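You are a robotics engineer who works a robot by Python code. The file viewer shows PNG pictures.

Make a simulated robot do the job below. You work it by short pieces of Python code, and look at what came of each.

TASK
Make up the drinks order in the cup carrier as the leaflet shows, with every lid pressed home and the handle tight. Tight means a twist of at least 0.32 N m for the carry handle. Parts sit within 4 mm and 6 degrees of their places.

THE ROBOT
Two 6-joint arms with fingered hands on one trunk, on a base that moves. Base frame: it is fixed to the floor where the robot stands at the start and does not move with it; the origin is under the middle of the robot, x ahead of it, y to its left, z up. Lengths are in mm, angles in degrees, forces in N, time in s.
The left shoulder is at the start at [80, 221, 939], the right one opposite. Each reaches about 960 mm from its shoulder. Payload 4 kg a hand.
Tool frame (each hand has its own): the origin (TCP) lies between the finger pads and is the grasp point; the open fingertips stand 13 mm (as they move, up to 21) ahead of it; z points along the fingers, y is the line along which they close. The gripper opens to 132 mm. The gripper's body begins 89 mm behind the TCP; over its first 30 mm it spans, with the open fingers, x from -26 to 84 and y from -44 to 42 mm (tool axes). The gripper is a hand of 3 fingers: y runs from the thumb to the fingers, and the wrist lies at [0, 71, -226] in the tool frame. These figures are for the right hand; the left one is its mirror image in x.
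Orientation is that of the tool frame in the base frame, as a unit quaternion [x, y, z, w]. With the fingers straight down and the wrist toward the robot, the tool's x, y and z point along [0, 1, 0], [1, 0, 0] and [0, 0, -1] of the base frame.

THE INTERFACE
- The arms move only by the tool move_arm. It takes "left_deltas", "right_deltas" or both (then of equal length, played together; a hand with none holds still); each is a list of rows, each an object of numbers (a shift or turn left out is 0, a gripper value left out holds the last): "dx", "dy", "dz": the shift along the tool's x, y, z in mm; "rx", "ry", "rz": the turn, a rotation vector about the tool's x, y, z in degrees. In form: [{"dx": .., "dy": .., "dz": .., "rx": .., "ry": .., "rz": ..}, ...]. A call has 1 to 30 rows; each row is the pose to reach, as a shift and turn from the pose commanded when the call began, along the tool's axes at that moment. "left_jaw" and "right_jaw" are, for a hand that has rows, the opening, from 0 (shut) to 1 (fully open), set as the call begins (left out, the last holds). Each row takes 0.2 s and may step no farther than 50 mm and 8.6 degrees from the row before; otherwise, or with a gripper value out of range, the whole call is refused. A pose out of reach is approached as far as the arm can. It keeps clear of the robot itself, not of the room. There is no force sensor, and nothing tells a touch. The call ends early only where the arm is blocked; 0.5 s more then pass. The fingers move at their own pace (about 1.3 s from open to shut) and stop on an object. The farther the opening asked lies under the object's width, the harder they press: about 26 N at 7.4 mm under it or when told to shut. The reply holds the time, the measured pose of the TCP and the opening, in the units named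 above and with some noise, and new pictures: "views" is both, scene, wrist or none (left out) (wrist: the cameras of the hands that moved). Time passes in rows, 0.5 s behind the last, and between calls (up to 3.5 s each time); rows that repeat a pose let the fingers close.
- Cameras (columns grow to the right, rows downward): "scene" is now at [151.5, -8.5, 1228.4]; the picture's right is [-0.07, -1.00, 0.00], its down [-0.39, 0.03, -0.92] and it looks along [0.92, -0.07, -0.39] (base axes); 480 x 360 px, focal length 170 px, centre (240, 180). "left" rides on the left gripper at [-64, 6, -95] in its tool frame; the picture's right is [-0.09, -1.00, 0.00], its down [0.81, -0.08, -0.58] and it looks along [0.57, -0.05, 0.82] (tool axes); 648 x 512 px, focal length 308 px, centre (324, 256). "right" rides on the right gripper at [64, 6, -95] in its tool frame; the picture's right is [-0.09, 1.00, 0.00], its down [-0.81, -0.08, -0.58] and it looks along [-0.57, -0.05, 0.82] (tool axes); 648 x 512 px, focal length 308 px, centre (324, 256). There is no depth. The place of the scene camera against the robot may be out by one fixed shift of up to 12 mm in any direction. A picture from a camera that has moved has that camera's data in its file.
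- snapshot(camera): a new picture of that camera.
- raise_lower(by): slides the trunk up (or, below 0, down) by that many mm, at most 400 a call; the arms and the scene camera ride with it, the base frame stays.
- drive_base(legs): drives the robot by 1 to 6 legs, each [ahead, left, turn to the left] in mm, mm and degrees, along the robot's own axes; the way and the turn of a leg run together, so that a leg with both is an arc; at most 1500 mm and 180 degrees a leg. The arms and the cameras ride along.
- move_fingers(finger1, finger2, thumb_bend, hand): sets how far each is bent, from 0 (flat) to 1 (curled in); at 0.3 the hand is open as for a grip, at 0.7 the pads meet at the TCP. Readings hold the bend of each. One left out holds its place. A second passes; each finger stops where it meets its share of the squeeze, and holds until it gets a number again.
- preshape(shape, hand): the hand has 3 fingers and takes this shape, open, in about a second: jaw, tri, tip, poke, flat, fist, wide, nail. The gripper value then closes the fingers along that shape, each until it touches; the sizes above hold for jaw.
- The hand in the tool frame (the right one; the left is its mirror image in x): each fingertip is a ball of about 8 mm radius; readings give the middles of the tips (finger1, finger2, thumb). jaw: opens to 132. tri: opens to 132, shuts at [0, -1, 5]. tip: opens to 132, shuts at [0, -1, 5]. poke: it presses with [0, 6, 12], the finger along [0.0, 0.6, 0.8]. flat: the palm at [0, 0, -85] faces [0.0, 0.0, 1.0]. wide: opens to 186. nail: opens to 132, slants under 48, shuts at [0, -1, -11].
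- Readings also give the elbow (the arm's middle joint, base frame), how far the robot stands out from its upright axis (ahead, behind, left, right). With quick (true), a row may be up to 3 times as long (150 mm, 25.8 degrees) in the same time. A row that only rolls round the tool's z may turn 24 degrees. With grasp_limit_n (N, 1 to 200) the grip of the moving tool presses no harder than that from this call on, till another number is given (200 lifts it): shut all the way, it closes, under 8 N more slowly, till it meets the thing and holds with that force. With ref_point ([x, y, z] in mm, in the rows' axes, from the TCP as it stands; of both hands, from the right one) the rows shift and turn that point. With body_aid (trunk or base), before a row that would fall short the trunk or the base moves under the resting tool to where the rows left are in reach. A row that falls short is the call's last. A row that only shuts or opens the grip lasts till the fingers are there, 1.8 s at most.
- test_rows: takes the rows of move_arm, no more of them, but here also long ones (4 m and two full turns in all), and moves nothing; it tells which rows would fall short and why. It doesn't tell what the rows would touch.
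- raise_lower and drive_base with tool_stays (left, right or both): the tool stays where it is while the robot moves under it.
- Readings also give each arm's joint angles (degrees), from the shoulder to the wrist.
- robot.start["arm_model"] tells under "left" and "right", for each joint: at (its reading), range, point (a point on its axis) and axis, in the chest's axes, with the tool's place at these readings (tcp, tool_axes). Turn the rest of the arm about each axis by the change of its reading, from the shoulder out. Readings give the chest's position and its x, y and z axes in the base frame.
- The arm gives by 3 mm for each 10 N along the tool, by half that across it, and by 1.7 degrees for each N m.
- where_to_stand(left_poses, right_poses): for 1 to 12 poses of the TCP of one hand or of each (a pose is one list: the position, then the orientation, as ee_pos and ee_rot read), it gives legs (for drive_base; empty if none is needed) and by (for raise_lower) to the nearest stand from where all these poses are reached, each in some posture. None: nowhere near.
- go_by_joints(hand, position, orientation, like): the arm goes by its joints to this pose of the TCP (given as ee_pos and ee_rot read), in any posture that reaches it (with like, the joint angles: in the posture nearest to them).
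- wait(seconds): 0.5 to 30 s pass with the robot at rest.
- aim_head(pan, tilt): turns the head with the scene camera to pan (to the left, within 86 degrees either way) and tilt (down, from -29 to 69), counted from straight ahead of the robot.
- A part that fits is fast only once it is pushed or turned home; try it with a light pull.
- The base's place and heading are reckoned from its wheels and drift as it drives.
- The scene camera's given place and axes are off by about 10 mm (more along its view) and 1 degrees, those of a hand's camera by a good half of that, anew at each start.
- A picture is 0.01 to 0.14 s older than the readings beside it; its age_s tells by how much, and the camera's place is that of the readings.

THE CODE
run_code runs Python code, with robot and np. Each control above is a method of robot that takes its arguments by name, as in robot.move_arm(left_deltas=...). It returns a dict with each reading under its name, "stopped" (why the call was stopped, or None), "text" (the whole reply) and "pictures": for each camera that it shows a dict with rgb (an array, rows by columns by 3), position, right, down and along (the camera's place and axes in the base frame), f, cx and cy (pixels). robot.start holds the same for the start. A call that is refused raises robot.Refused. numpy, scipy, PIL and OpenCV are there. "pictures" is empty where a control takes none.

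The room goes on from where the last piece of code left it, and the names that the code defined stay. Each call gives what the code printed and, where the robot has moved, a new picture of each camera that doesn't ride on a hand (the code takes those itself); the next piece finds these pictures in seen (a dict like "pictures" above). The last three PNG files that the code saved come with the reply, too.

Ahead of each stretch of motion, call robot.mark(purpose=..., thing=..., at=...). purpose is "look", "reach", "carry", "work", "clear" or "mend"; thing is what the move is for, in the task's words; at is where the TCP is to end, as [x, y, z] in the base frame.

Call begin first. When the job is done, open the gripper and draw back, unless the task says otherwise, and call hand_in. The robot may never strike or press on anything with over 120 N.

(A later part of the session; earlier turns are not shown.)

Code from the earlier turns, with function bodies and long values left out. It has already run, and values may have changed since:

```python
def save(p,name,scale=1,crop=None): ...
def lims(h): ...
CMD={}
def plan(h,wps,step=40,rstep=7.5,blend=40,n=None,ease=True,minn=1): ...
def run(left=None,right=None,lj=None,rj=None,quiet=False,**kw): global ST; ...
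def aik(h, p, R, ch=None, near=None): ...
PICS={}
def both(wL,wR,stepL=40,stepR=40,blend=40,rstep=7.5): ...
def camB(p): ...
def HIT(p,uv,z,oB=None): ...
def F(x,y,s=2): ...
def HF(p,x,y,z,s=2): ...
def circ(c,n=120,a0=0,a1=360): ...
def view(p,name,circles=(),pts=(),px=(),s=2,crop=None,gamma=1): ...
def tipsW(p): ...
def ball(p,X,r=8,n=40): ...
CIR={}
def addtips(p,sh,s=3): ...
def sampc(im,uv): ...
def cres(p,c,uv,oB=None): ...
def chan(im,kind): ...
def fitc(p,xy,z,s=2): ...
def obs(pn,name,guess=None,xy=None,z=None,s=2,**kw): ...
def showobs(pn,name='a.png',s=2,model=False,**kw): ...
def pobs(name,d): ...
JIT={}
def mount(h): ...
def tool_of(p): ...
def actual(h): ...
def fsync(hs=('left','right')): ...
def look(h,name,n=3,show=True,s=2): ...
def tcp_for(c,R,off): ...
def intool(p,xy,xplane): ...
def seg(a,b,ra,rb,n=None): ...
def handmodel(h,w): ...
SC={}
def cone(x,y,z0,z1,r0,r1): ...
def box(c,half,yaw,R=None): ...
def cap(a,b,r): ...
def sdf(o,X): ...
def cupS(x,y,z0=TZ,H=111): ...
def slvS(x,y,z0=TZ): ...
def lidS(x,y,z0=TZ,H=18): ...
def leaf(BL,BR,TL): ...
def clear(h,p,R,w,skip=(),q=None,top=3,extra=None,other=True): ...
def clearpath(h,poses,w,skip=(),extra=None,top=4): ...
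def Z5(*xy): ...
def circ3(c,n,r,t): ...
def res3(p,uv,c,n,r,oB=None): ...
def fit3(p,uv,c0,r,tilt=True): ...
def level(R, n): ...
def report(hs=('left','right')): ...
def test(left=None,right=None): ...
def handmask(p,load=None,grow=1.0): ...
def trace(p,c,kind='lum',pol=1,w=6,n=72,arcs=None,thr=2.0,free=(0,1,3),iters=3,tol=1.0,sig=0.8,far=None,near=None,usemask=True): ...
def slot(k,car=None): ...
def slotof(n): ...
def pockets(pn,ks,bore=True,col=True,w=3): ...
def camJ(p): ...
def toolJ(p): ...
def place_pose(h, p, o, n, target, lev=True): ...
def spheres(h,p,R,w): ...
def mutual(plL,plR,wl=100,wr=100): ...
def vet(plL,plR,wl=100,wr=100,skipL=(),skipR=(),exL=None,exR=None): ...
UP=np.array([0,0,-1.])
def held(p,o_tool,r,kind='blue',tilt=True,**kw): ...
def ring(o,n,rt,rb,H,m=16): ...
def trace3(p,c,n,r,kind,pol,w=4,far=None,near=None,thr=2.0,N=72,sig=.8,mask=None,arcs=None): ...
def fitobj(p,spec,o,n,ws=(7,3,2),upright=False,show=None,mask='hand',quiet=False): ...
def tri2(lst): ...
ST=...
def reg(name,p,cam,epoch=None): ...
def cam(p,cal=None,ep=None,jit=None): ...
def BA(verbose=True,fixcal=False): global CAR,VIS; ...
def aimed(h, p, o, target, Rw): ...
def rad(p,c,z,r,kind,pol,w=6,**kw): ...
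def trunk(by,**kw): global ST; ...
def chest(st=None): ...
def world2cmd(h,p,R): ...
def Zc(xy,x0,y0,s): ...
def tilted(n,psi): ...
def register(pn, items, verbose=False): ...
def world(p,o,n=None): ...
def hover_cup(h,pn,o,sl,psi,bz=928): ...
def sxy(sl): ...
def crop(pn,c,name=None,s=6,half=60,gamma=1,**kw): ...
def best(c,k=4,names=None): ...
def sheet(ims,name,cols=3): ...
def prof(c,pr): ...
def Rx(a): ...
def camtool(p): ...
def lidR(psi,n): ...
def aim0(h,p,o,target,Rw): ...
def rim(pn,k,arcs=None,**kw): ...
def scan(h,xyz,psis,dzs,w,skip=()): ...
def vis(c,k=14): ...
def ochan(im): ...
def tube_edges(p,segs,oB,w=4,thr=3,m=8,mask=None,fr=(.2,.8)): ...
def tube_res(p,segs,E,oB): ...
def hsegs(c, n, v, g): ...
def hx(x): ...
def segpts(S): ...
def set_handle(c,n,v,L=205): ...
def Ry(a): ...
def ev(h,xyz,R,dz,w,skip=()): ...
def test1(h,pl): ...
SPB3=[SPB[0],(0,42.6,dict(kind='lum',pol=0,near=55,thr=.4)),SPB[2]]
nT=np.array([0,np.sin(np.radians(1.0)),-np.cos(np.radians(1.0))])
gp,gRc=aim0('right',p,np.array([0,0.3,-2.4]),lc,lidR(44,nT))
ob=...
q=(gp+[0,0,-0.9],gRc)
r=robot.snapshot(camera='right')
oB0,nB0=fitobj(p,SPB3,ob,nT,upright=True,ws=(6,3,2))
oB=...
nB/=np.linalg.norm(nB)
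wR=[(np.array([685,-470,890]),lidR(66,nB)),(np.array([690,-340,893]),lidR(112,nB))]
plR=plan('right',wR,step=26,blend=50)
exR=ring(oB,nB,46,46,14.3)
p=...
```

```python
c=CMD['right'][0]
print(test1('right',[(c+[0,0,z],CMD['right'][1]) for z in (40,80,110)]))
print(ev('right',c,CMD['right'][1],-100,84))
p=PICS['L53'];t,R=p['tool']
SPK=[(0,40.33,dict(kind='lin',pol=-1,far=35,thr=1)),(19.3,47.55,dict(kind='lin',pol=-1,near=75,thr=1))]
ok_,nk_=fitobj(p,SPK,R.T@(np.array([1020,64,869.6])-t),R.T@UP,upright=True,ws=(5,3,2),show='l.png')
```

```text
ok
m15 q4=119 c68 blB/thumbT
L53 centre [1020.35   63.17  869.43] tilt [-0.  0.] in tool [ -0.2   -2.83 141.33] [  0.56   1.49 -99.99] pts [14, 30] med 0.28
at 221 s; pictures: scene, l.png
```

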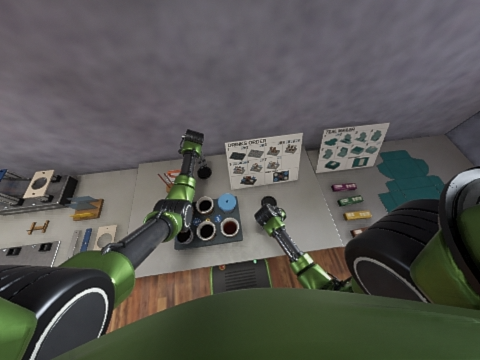

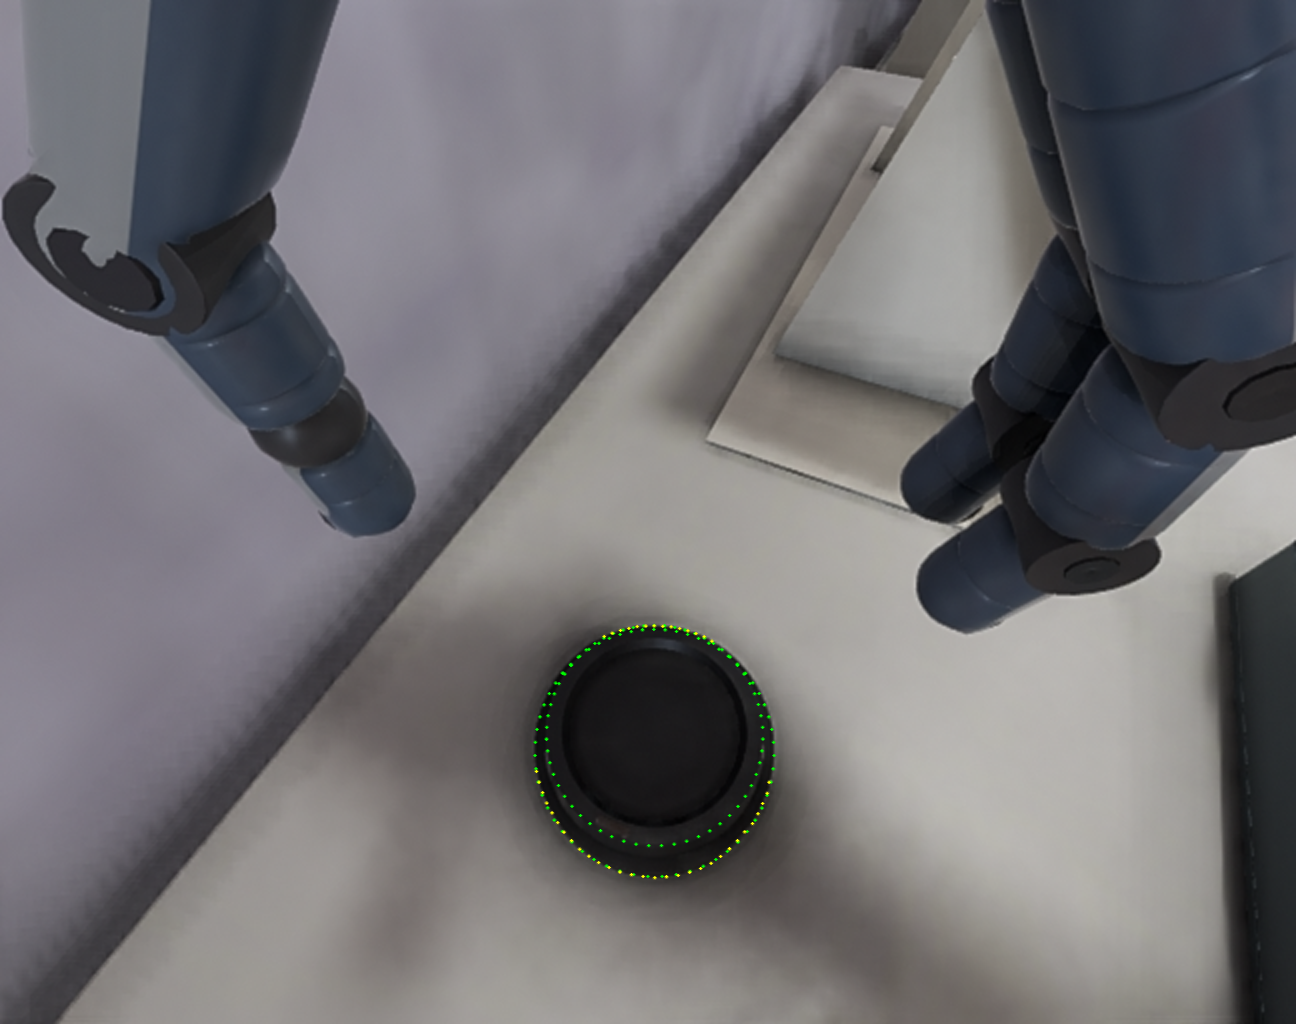

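```python
for k,p in PICS.items():
    if p['cam']=='scene': print(k,p['epoch'],np.round(p['position']))
print([k for k in PICS['L14'].keys()])
for k in ('L1','L3','L5','L14','R5','R10'): print(k,PICS[k]['epoch'],PICS[k]['tool'][0])
am=robot.start['arm_model']['left'];print(robot.start['text'][:1500])
```

```text
S5 1 [ 450.  -54. 1641.]
S6 1 [ 449.  -54. 1641.]
S7 2 [ 466. -176. 1800.]
S8 2 [ 466. -176. 1800.]
['position', 'right', 'down', 'along', 'f', 'cx', 'cy', 'age_s', 'rgb', 'cam', 'name', 'epoch', 'tool', 'tips', '_B', 'mask']
L1 0 [ 543.    132.34 1084.64]
L3 1 [842.25 177.81 922.01]
L5 1 [797.39 252.46 879.65]
L14 1 [899.09 -28.35 947.81]
R5 1 [ 720.9  -483.11  877.69]
R10 1 [ 846.81 -484.9   943.86]
time: 0.0
left_ee_pos: [727.5, 220.6, 408.7]
left_ee_rot: [0.685, 0.685, 0.175, 0.175]
left_grip_width: 132.0
left_shape: jaw
left_bend: [0.3, 0.3, 0.3]
left_fingertips: [[-12.5, 74.9, 5.1], [12.1, 74.2, 5.4], [0.6, -75.0, 4.6]]
left_joint angles: [0.0, 37.0, 0.0, 56.0, 0.0, -104.2, 0.0]
left_elbow: [336.4, 221.1, 663.3]
right_ee_pos: [270.7, -205.9, 986.4]
right_ee_rot: [0.707, 0.708, 0.0, 0.0]
right_grip_width: 131.9
right_shape: jaw
right_bend: [0.3, 0.3, 0.3]
right_fingertips: [[12.4, 73.8, 5.1], [-12.4, 74.4, 4.6], [-0.4, -74.5, 3.8]]
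right_joint angles: [-3.4, 76.7, 0.0, 129.2, -2.4, 114.2, 1.6]
right_elbow: [454.0, -196.6, 887.7]
trunk travel left (down, up): [-191.0, 649.0]
robot x, y, heading: [0.6, 0.5, 0.0]
stands out: [807.0, 290.0, 293.0, 296.0]
chest position: [2.5, 0.1, 939.2]
chest axes: [[1.0, 0.0, -0.0033], [0.0, 1.0, -0.0001], [0.0033, 0.0001, 1.0]]
head pan, tilt: [-4.2, 22.6]
at 221 s; pictures: none, as the robot has not moved
```

```python
robot.mark(purpose='reach',thing='black lid',at=[1020.3,63.3,869.])
trunk(-105,tool_stays='right')
c0,C0=chest()
p=look('right','R64');o_,n_=fitobj(p,SPB3,oB,nB,upright=True,ws=(4,3,2))
p=look('left','L54');t,R=p['tool']
SPK=[(0,40.33,dict(kind='lin',pol=-1,far=55,thr=1)),(19.3,47.55,dict(kind='lin',pol=-1,near=70,thr=1))]
oK,nK=fitobj(p,SPK,R.T@(np.array([1020.3,63.3,869.6])-t),R.T@UP,upright=True,ws=(6,3,2),show='l.png')
print(ST['text'])
```

```text
None [360.6, -180.8, 1476.5] [-728.0, 112.0]
left cmd [1024.   65.  903.] d cam [-5.05 -4.83  1.71] d rd [-5.6 -2.7  3.7] rot d [-0.24 -0.1  -0.07] [-0.18 -0.09 -0.16] w 93.1 q [ -10.5   28.4   62.8  -22.8  -58.4 -141.8]
right cmd [ 690. -340.  893.] d cam [ 1.29 -1.01 -1.3 ] d rd [ 1.6 -1.9 -1.4] rot d [-0.09 -0.   -0.37] [-0.17  0.04 -0.44] w 83.5 q [-20.9 -24.7 120.8 -39.5 -99.6 -87.8]
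R64 centre [ 690.88 -341.41  890.57] tilt [-0.  0.] in tool [ 0.53 -0.24  1.12] [  0.05   1.36 -99.99] pts [16, 22, 1] med 0.15
L54 centre [1020.49   61.21  868.74] tilt [-0.  0.] in tool [-0.29 -2.38 35.94] [  0.45   1.45 -99.99] pts [22, 26] med 0.10
time: 223.0
left_ee_pos: [1018.4, 62.3, 906.7]
left_ee_rot: [0.865, -0.501, -0.002, 0.007]
left_grip_width: 93.1
left_shape: jaw
left_bend: [0.42, 0.41, 0.42]
left_fingertips: [[-11.7, 55.3, 4.7], [12.0, 54.6, 5.3], [0.2, -57.2, 4.3]]
left_joint angles: [-10.5, 28.4, 0.0, 62.8, -22.8, -58.4, -141.8]
left_elbow: [615.2, 38.7, 1165.2]
right_ee_pos: [691.6, -341.9, 891.6]
right_ee_rot: [-0.187, 0.982, 0.006, -0.002]
right_grip_width: 83.5
right_shape: jaw
right_bend: [0.45, 0.45, 0.45]
right_fingertips: [[11.5, 49.8, 5.4], [-11.6, 49.5, 5.0], [-0.2, -52.9, 3.3]]
right_joint angles: [-20.9, -24.7, 0.0, 120.8, -39.5, -99.6, -87.8]
right_elbow: [362.1, -445.8, 1121.8]
trunk travel left (down, up): [-728.0, 112.0]
robot x, y, heading: [356.0, -180.5, 8.8]
stands out: [768.0, 290.0, 304.0, 330.0]
chest position: [360.6, -180.8, 1476.5]
chest axes: [[0.9887, 0.1502, -0.0019], [-0.1502, 0.9887, 0.0003], [0.002, 0.0, 1.0]]
head pan, tilt: [-8.0, 62.1]
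at 223 s; pictures: scene, r.png, l.png
```

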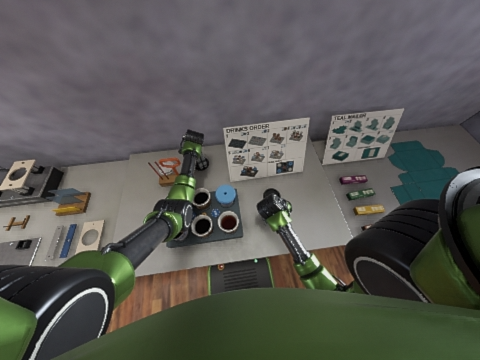

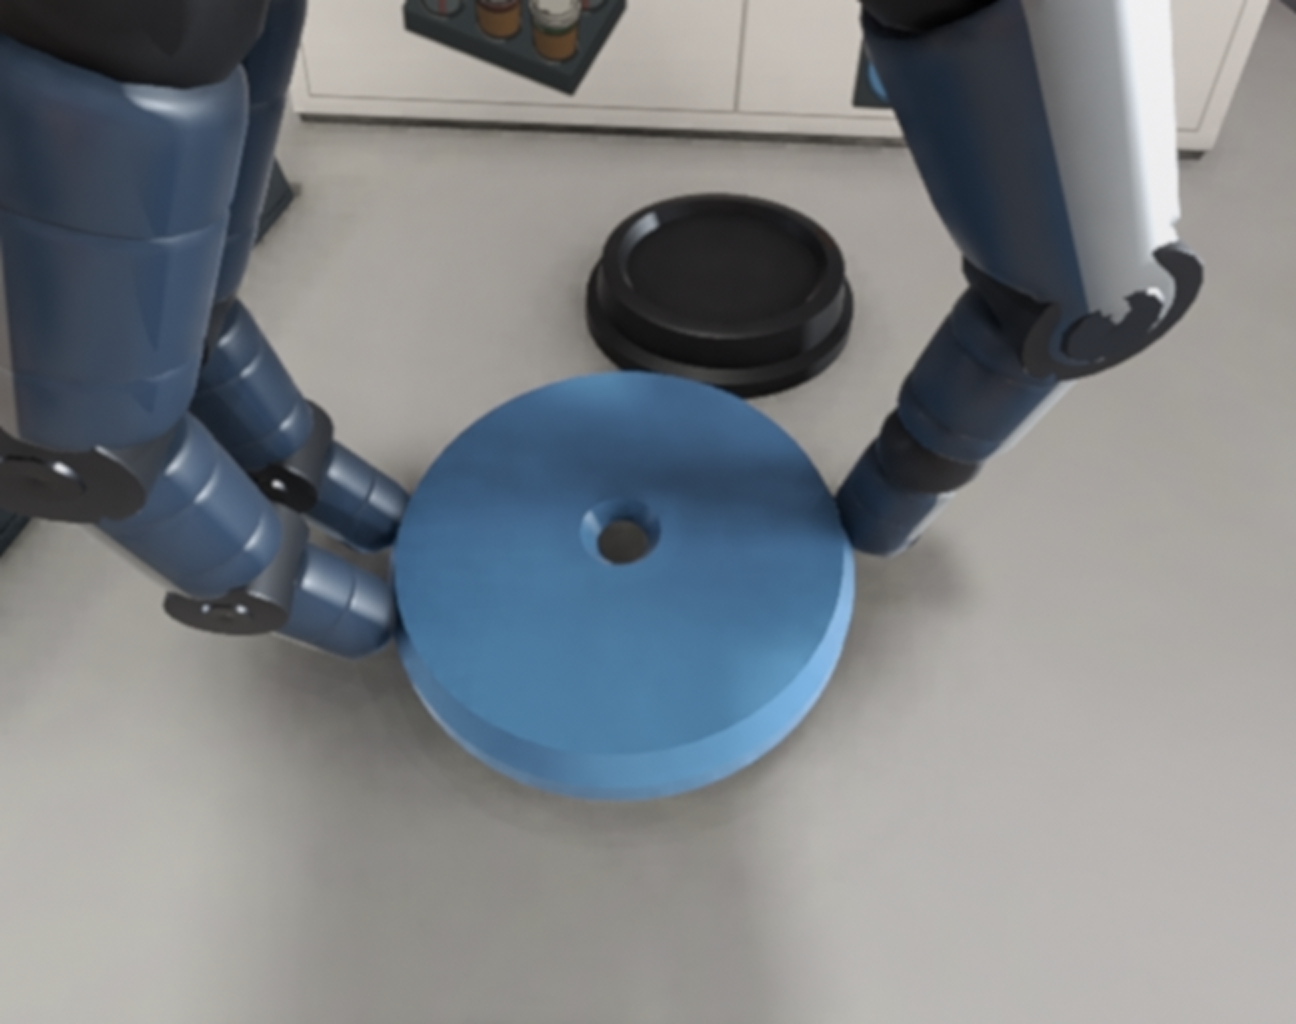

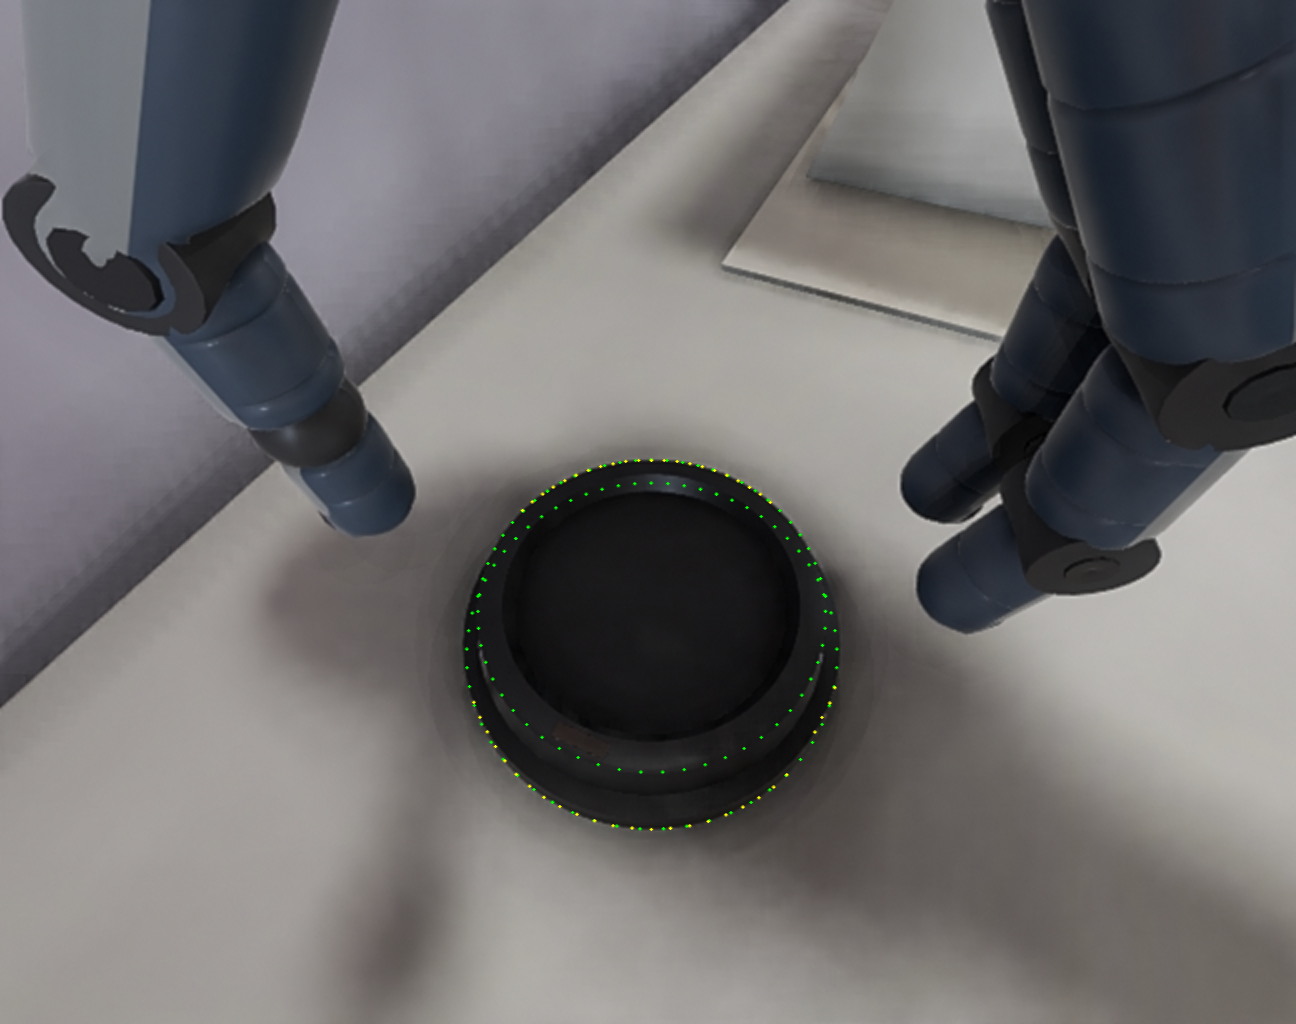

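```python
p=PICS['L54'];t,R=p['tool'];lc=t+R@oK
nD=np.array([0,np.sin(np.radians(.8)),-np.cos(np.radians(.8))])
gp,gR=aim0('left',p,np.array([0,-0.8,-1.0]),lc,lidR(-150,nD))
run([(gp+[0,0,z],gR) for z in (30,18,7,0)],None,lj=0.77)
p=look('left','L55');oK,nK=fitobj(p,SPK,np.array([0,-.8,-.8]),nD,upright=True,ws=(6,3,2))
if abs(oK[0])<2.5 and abs(oK[1])<4 and -2.6<oK[2]<0.9:
    run([CMD['left']],None,lj=0,grasp_limit_n=12)
    p=look('left','L56');oK0,nK0=fitobj(p,SPK,oK,nD,upright=True,ws=(8,3,2));print(ST['left_fingertips'])
    if ST['left_grip_width']<80:
        robot.mark(purpose='carry',thing='black lid',at=[763.,13.5,981.])
        run([(gp+[0,0,z],gR) for z in (3,9,17,26)],None)
        p=look('left','L57');oK,nK=fitobj(p,SPK,oK0,nK0,ws=(6,3,2),show='l.png');print(ST['left_fingertips'])
```

```text
left cmd [1024.84   65.64  866.04] d cam [-3.4  -1.26  1.33] d rd [-3.94 -1.94  3.86] rot d [ 0.08 -0.16 -0.18] [ 0.15 -0.13 -0.18] w 99.3 q [ -10.6   30.1   53.8  -25.4  -51.8 -138.2]
L55 centre [1021.07   63.71  868.58] tilt [-0. -0.] in tool [ 0.39  0.67 -1.21] [ -0.44   1.03 -99.99] pts [22, 23] med 0.08
left cmd [1024.84   65.64  866.04] d cam [-2.81 -2.72  2.84] d rd [-4.54 -1.44  2.56] rot d [ 0.03 -0.1  -0.31] [-0.01 -0.17 -0.18] w 75.2 q [ -10.5   30.1   53.8  -25.4  -51.9 -138.2]
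L56 centre [1021.9    62.34  869.38] tilt [ 0. -0.] in tool [ 0.43  0.4  -0.5 ] [ -0.41   1.16 -99.99] pts [22, 26] med 0.08
[[-11.3, 46.3, 5.0], [11.9, 46.7, 5.8], [0.2, -47.3, 4.0]]
left cmd [1024.84   65.64  892.04] d cam [-4.98 -3.    0.78] d rd [-4.64 -0.44  3.06] rot d [ 0.01 -0.13 -0.21] [ 0.15 -0.13 -0.18] w 74.3 q [ -10.5   28.9   60.1  -23.8  -56.4 -140.9]
L57 centre [1020.77   59.81  893.49] tilt [ 2.16 -3.6 ] in tool [ 2.9   0.63 -0.68] [  6.95   1.   -99.75] pts [22, 27] med 0.19
[[-11.6, 46.0, 4.7], [12.0, 45.4, 5.1], [0.2, -44.9, 3.5]]
at 228 s; pictures: scene, l.png
```

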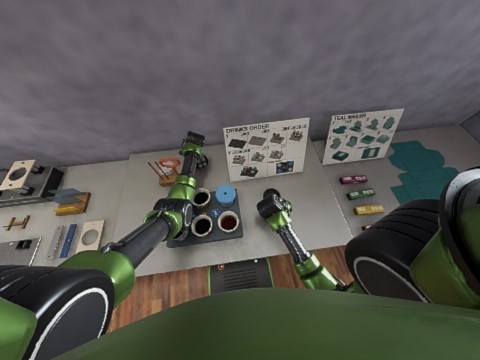

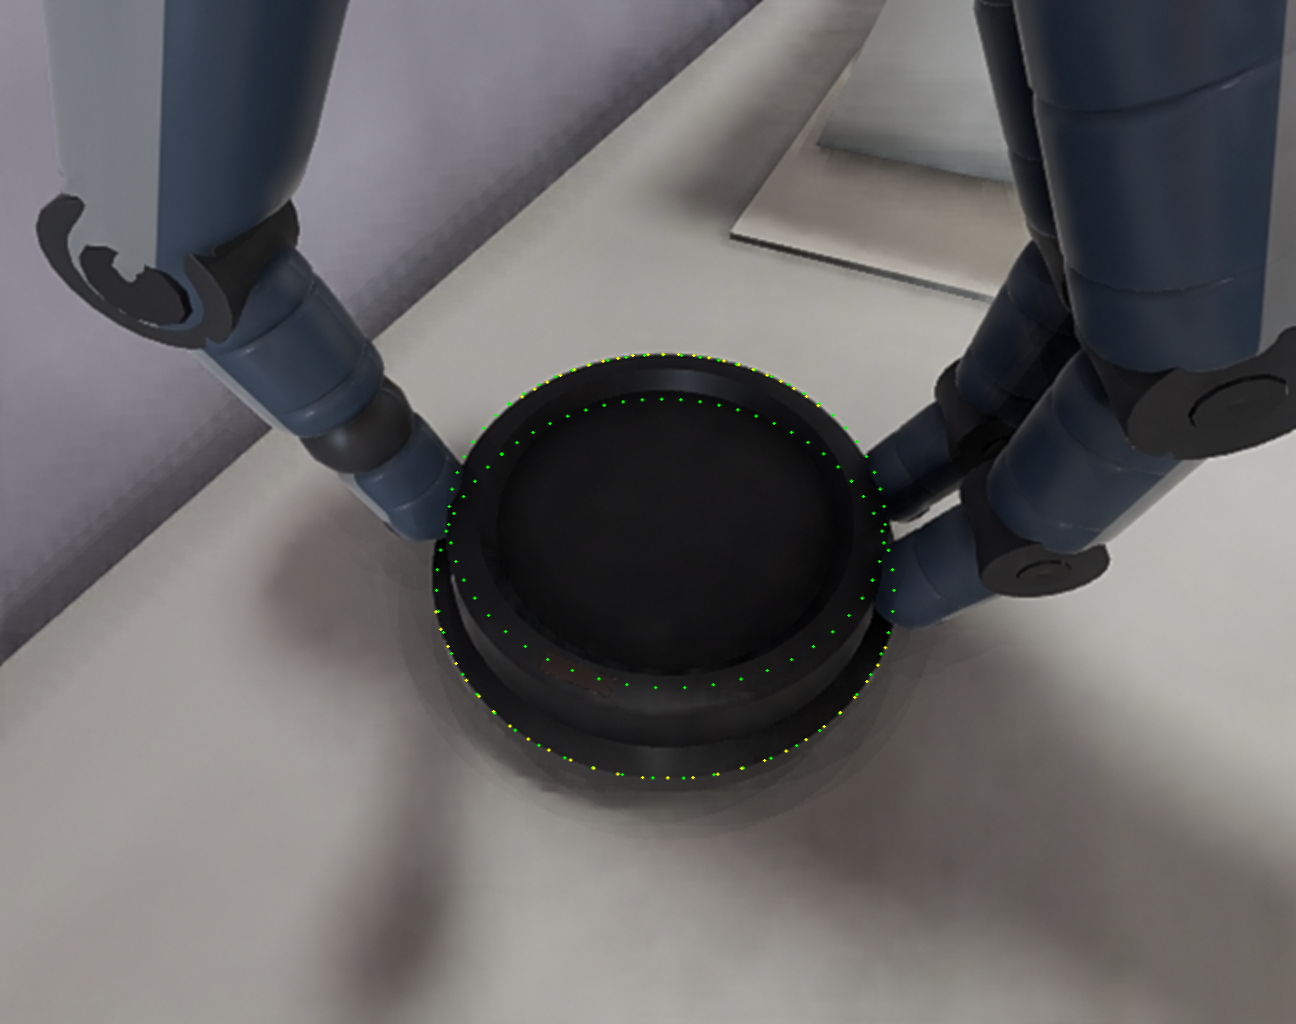

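```python
def overlay(a,b,name='a.png',g=.45,box=(170,410,180,470),s=4):
    A=PICS[a]['rgb'][::-1,::-1][box[0]:box[1],box[2]:box[3]].astype(float).mean(2);B=PICS[b]['rgb'][::-1,::-1][box[0]:box[1],box[2]:box[3]].astype(float).mean(2)
    im=np.stack([A,B,B],2);save((255*(im/255)**g).astype(np.uint8),name,s)
overlay('L56','L57')
SPK2=[(0,40.33,dict(kind='lin',pol=-1,far=55,thr=1)),(0,34.5,dict(kind='lum',pol=-1,arcs=[(60,180)],thr=1)),(19.3,47.55,dict(kind='lin',pol=-1,arcs=[(105,140)],thr=1))]
for pn in ('L56','L57'):
    o_,n_=fitobj(PICS[pn],SPK2,oK0,nK0,ws=(2.5,2,2))
p=PICS['L57'];t,R=p['tool'];view(p,'l.png',gamma=.45,s=4,crop=(180,170,470,410),circles=[circ3(t+R@(o_-n_*dz),R@n_,r,np.linspace(0,6.28,60)) for dz,r,_ in SPK2])
```

```text
L56 centre [1021.87   62.48  869.88] tilt [ 0.39 -0.41] in tool [ 0.29  0.37 -1.  ] [  0.55   0.92 -99.99] pts [22, 47, 9] med 0.15
L57 centre [1019.25   62.18  893.41] tilt [ 0.17 -0.48] in tool [ 0.09  0.77 -0.59] [  0.53   1.3  -99.99] pts [22, 42, 6] med 0.09
at 228 s; pictures: a.png, l.png
```

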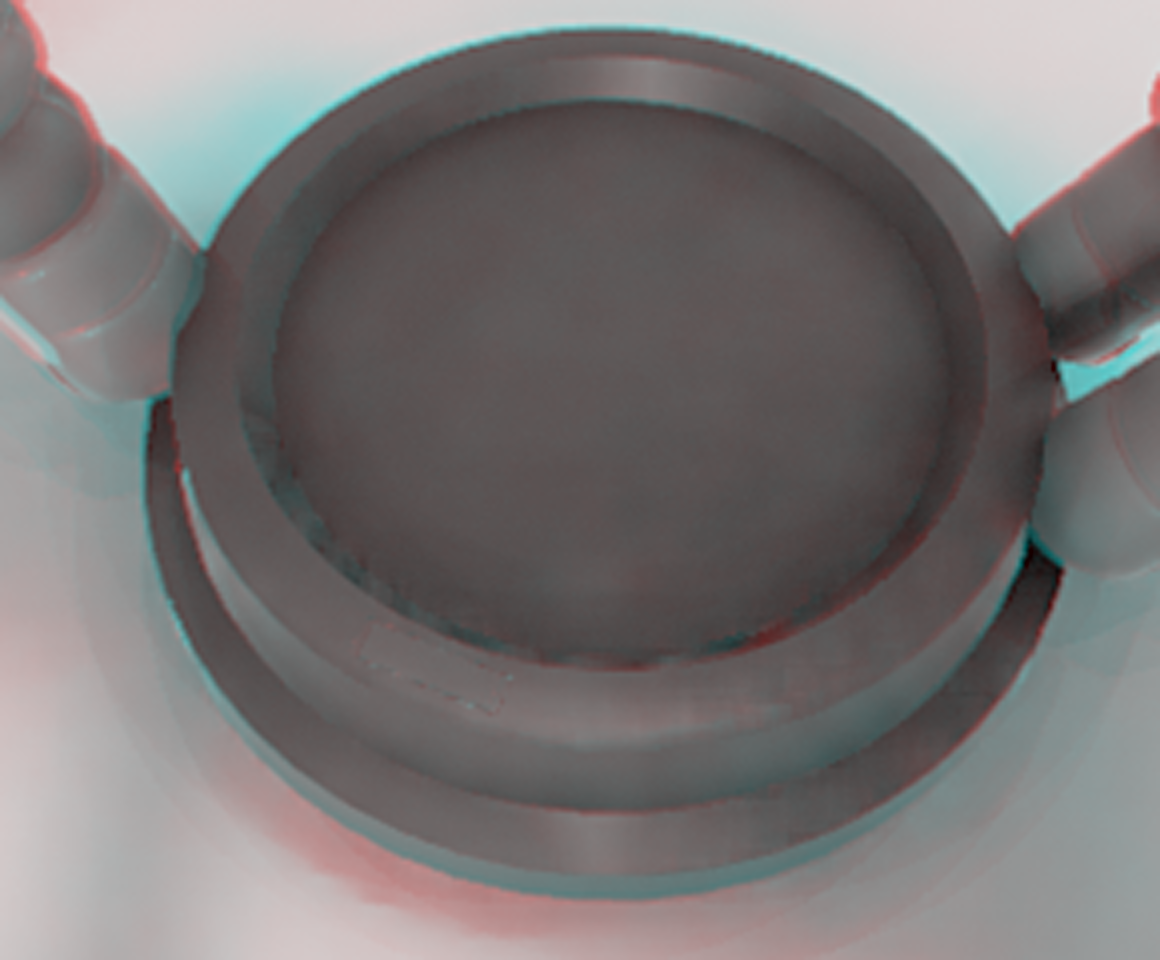

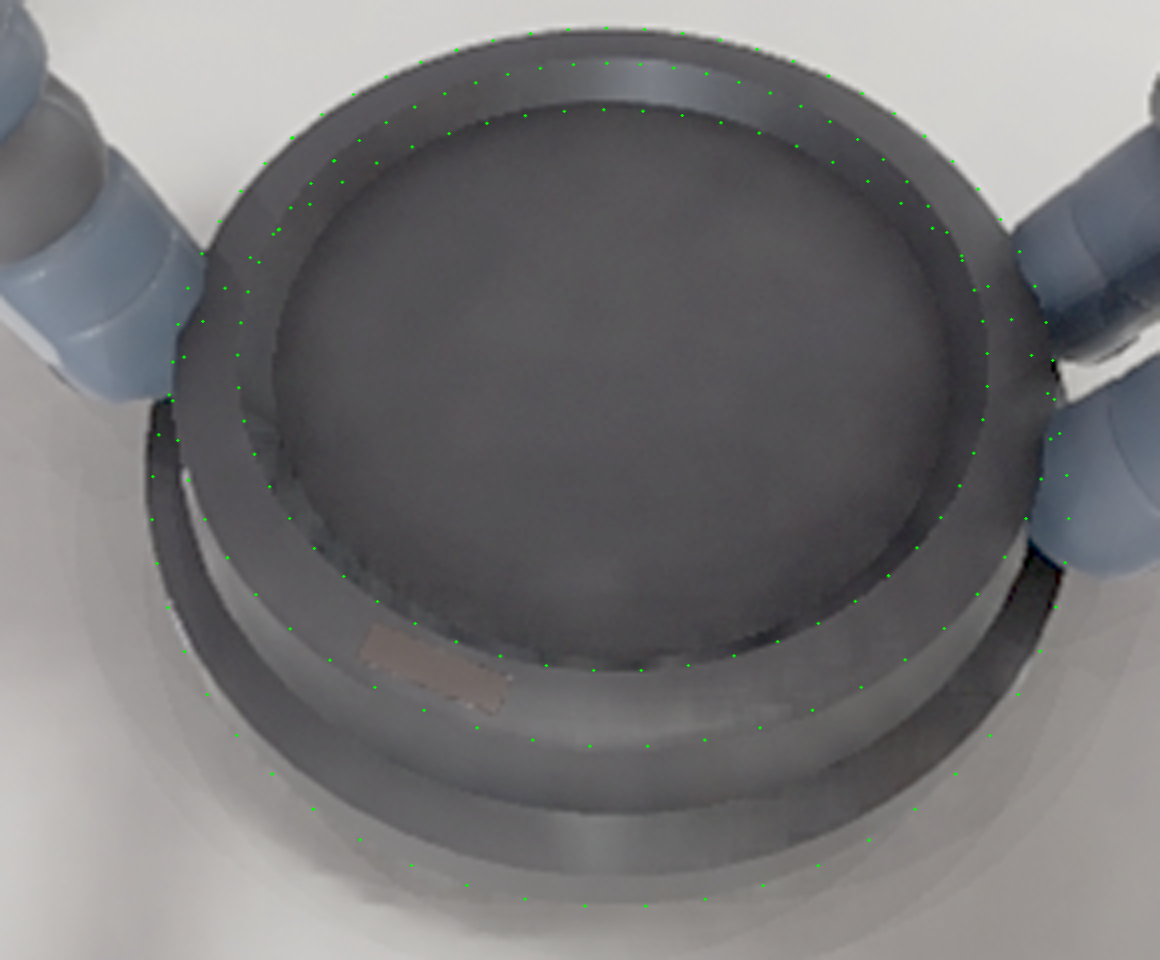

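```python
oK=np.array([.3,.8,-.2]);nK=np.array([-.004,.014,-1]);nK/=np.linalg.norm(nK);SC.pop('blA',None)
hp,hR=aim0('left',PICS['L57'],oK,np.r_[CIR['rBM'][:2],969.3+19.3+13],lidR(-160,nK))
cl=CMD['left'][0];c=CMD['right'][0]
wL=[(cl+[-8,-4,45],gR),(np.array([925,20,1012]),lidR(-156,nK)),(hp+[0,0,14],hR),(hp,hR)]
wR=[(np.array([705,-310,980]),lidR(135,nB)),(np.array([725,-255,1015]),lidR(165,nB))]
plL,plR=both(wL,wR,30,25,blend=45);print(len(plL),hp)
exL=ring(oK,nK,42,47.5,19.3)
vet(plL,plR,75,84,exL=exL,exR=exR)
print(aik('left',hp,hR),aik('right',*wR[-1]),lims('left'),lims('right'))
```

```text
13 [ 768.93   17.17 1000.61]
left rows 13 worst err 0.0 min margin 18.1
left clearance [(11.5, 'cBM', 'load', 12), (12.8, 'hl0', 'cam', 3), (12.8, 'hl1', 'cam', 3), (22.9, 'lBL', 'load', 12)]
right rows 13 worst err 0.0 min margin 10.7
right clearance [(40.3, 'blB', 'load', 0), (71.9, 'cFR', 'load', 12), (77.9, 'lBR', 'load', 12), (85.4, 'cBR', 'load', 12)]
between arms (np.float64(119.4), 12)
[ -19.13   -7.46    0.    125.32  -19.13  -83.43 -153.07] [ -29.28  -17.14    0.    136.33  -30.28  -92.62 -135.8 ] (array([-107.,  -66.,    2., -164., -115., -172.]), array([107., 124., 147., 164., 115., 172.])) (array([-107.,  -66.,    2., -164., -115., -172.]), array([107., 124., 147., 164., 115., 172.]))
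at 228 s; pictures: scene
```

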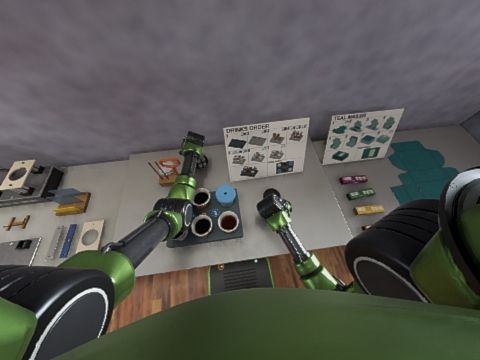

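```python
wL=[(cl+[-2,-14,45],gR),(np.array([955,0,1005]),lidR(-153,nK)),(np.array([850,0,1018]),lidR(-157,nK)),(hp+[0,0,12],hR),(hp,hR)]
plL,plR=both(wL,wR,30,25,blend=45);print(len(plL),hp)
if vet(plL,plR,75,84,exL=exL,exR=exR):
    run(plL,plR)
    p=look('right','R65');o_,n_=fitobj(p,SPB3,oB,nB,upright=True,ws=(4,3,2))
    p=look('left','L58');o_,n_=fitobj(p,SPK2[:2],oK,nK,ws=(2.5,2,2))
    handmask(p,ring(oK,nK,42,47.5,19.3))
    rim('L58','FM');rim('L58','FR');obs('L58','creamLw',kind='blue',w=4,free=(0,1));obs('L58','nut',kind='brown',w=4,far=90,free=(0,1));obs('L58','blB',kind='lin',pol=-1,w=4,near=70,free=(0,1))
    BA(verbose=[]);print(JIT['L58'],world(p,oK,nK),CIR['rBM'])
```

```text
13 [ 768.93   17.17 1000.61]
left rows 13 worst err 0.0 min margin 18.5
left clearance [(11.5, 'cBM', 'load', 12), (22.9, 'lBL', 'load', 12), (25.5, 'cBL', 'load', 12), (26.8, 'lBR', 'load', 12)]
right rows 13 worst err 0.0 min margin 10.7
right clearance [(40.3, 'blB', 'load', 0), (71.9, 'cFR', 'load', 12), (77.9, 'lBR', 'load', 12), (85.4, 'cBR', 'load', 12)]
between arms (np.float64(119.4), 12)
left cmd [ 768.93   17.17 1000.61] d cam [-4.6  -1.82  1.69] d rd [-4.53 -0.47  2.69] rot d [-0.02  0.25  0.1 ] [ 0.2   0.06 -0.01] w 74.2 q [ -19.3   -8.2  126.9  -19.2  -84.4 -153.2]
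right cmd [ 725. -255. 1015.] d cam [ 1.26 -0.6  -1.52] d rd [ 1.1  0.4 -2.4] rot d [-0.42  0.01 -0.09] [-0.44  0.02 -0.11] w 50.4 q [ -30.   -17.3  136.3  -31.   -92.9 -135.4]
R65 centre [ 723.43 -256.6  1019.73] tilt [-0.  0.] in tool [ 1.72  2.48 -6.31] [  0.71   1.33 -99.99] pts [5, 3, 0] med 0.12
L58 centre [ 764.33   13.74 1002.38] tilt [ 1.   -1.06] in tool [1.42 0.55 0.12] [  1.72   1.   -99.98] pts [14, 31] med 0.44
L58 rFM [632.5   -8.32 967.69  44.38] 35
L58 rFR [ 652.45 -120.8   967.76   44.37] 6
L58 creamLw [688.47  58.18 903.36  18.04] 53
L58 nut [697.07   2.72 898.07  11.86] 32
L58 blB [ 815.03 -339.38  851.08   47.02] 4
L [ 0.76 -5.24 -0.84 -0.39  0.9   0.71] R [-3.71  0.88 -4.69  0.62 -0.95  0.51] ep1 [-0.22  0.86  0.03] car [697.36   3.1    8.69 132.17 115.24] [0.32 0.29 0.05]
worst px [(('L49', 'rFM'), 1.5), (('L2', 'slvM'), 1.44), (('L1', 'hdb'), 1.44), (('L43', 'rBM'), 1.36), (('L19', 'bBLb'), 1.36)]
[ 0.33 -0.29  0.06  0.02  0.02  0.03] (array([ 763.95,   15.07, 1002.47]), array([ 0.01, -0.  ,  1.  ])) [763.28  13.59 968.6   44.3 ]
at 232 s; pictures: scene, r.png, l.png
```

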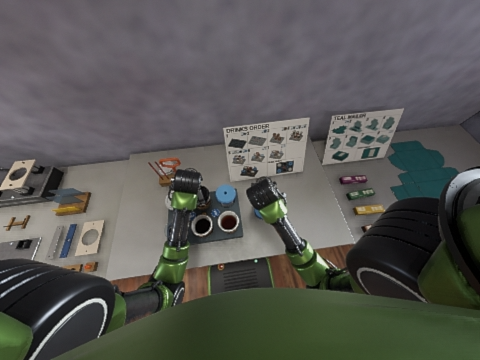

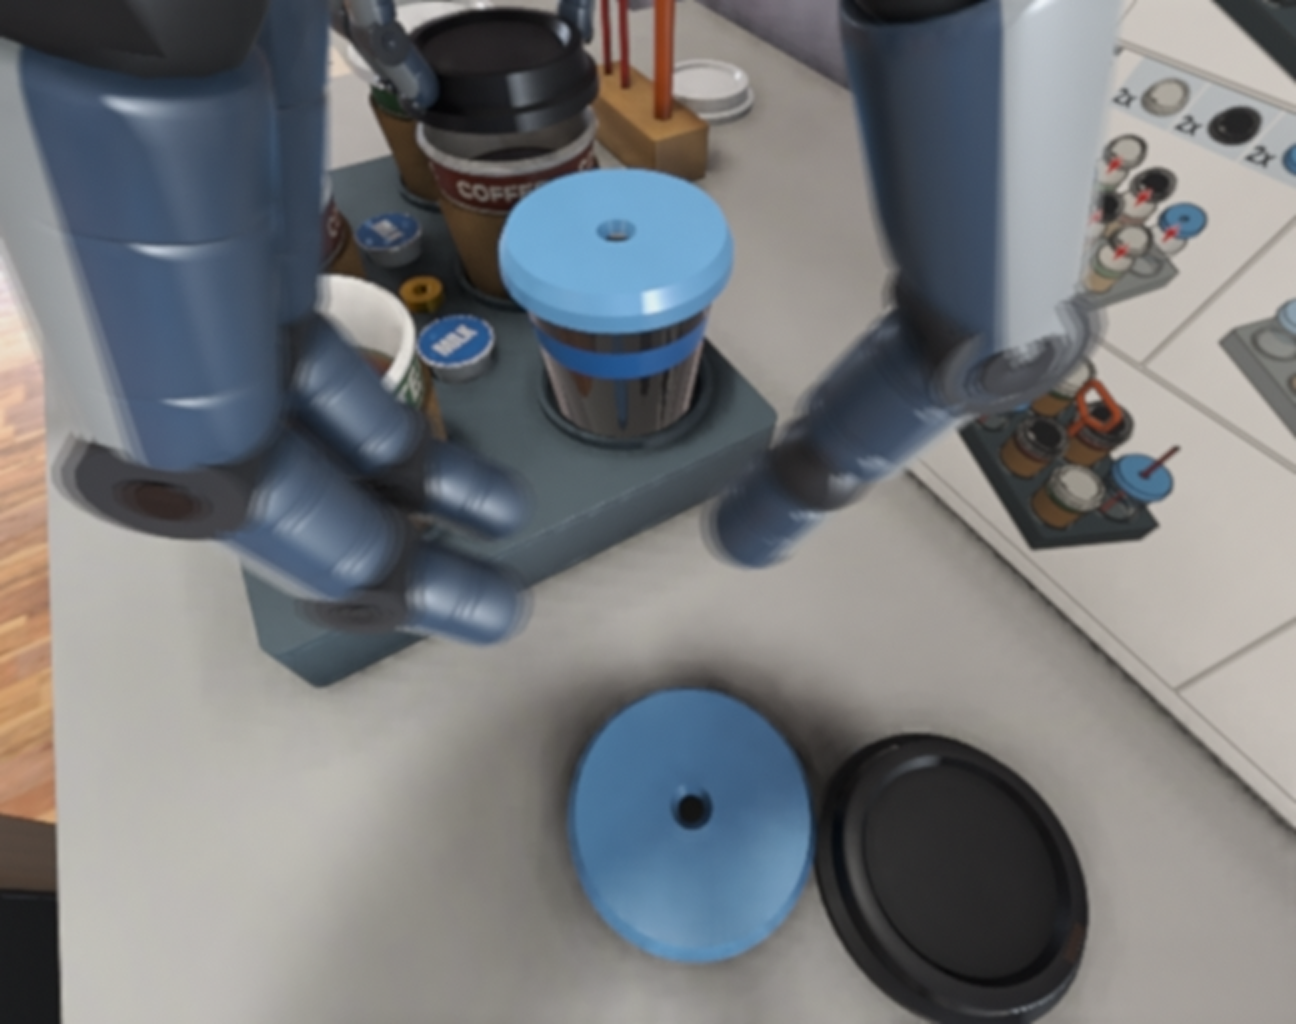

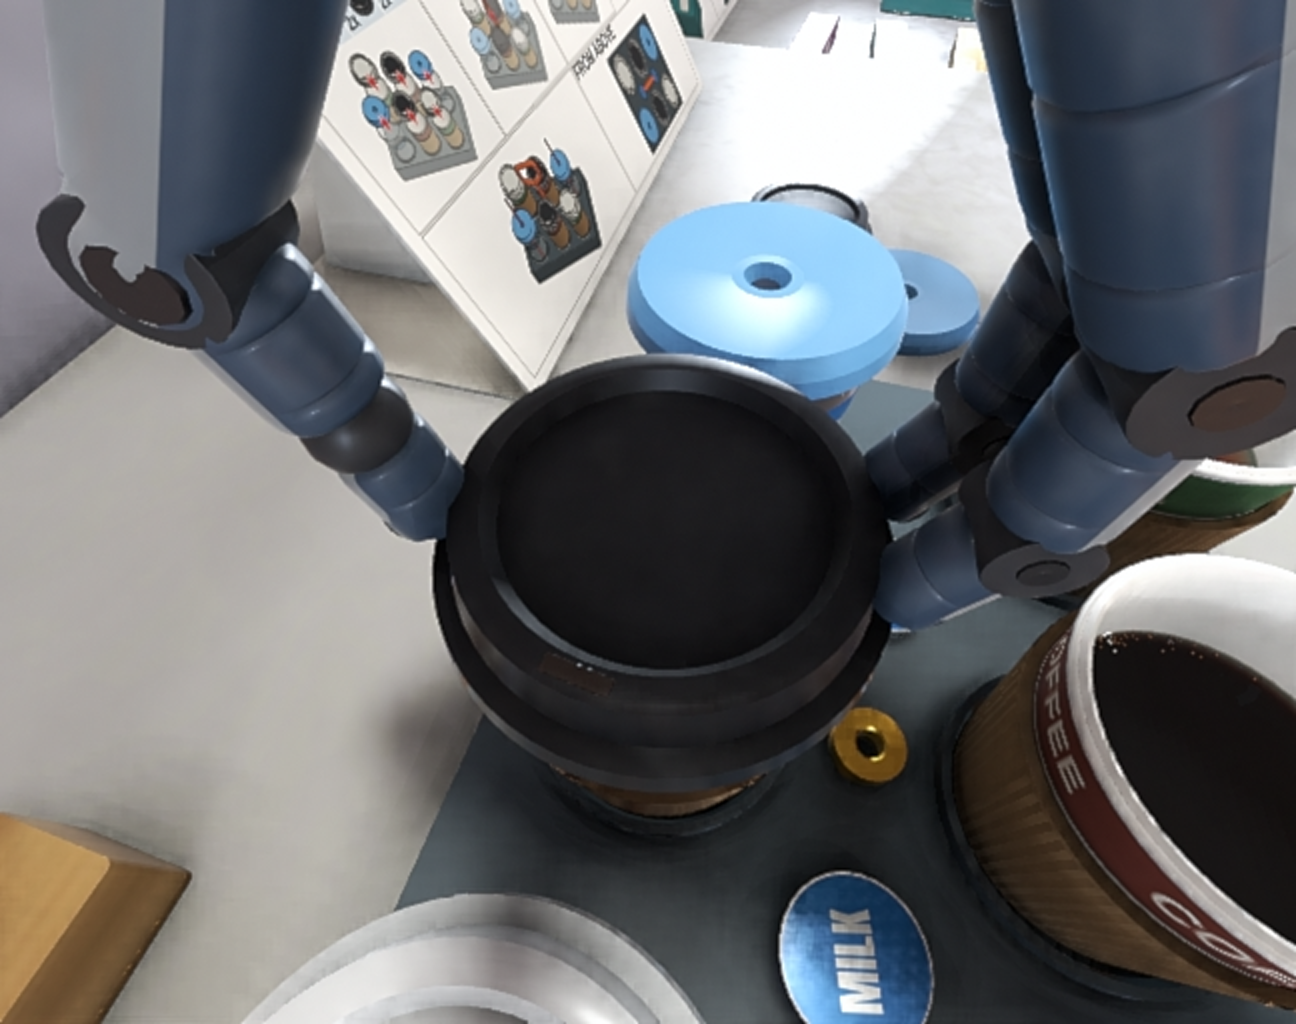

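```python
tp,tRl=place_pose('left',PICS['L58'],oK,nK,np.r_[CIR['rBM'][:2],973.8])
print(tp)
plL=[(tp+[0,0,z],tRl) for z in (23,17.5,13,9.5,6,3,0,0)]
robot.mark(purpose='work',thing='black lid',at=[float(x) for x in tp])
run(plL,[CMD['right']],rj=0.74)
p=look('right','R66')
p=look('left','L59');o_,n_=fitobj(p,SPK2[:2],oK,nK,ws=(2.5,2,2),upright=True);print(ST['left_fingertips'])
```

```text
[768.26  15.69 971.94]
left cmd [768.26  15.69 971.94] d cam [-4.9  -1.52  9.9 ] d rd [-3.16 -1.49 10.96] rot d [-0.12  0.13 -0.02] [-0.06  0.18 -0.  ] w 74.0 q [ -19.5   -9.4  124.1  -19.4  -80.3 -151.6]
right cmd [ 725. -255. 1015.] d cam [ 1.55  0.59 -1.55] d rd [-0.1 -1.6 -2.5] rot d [-0.37 -0.07 -0.06] [-0.3  -0.17 -0.11] w 97.4 q [ -30.   -17.2  136.1  -31.   -92.8 -135.2]
L59 centre [763.75  13.16 981.41] tilt [0. 0.] in tool [ 1.08 -0.02  0.43] [ -0.13   1.35 -99.99] pts [12, 11] med 0.14
[[-11.6, 46.0, 4.7], [12.0, 45.4, 5.1], [0.2, -44.9, 3.5]]
at 235 s; pictures: scene, r.png, l.png
```

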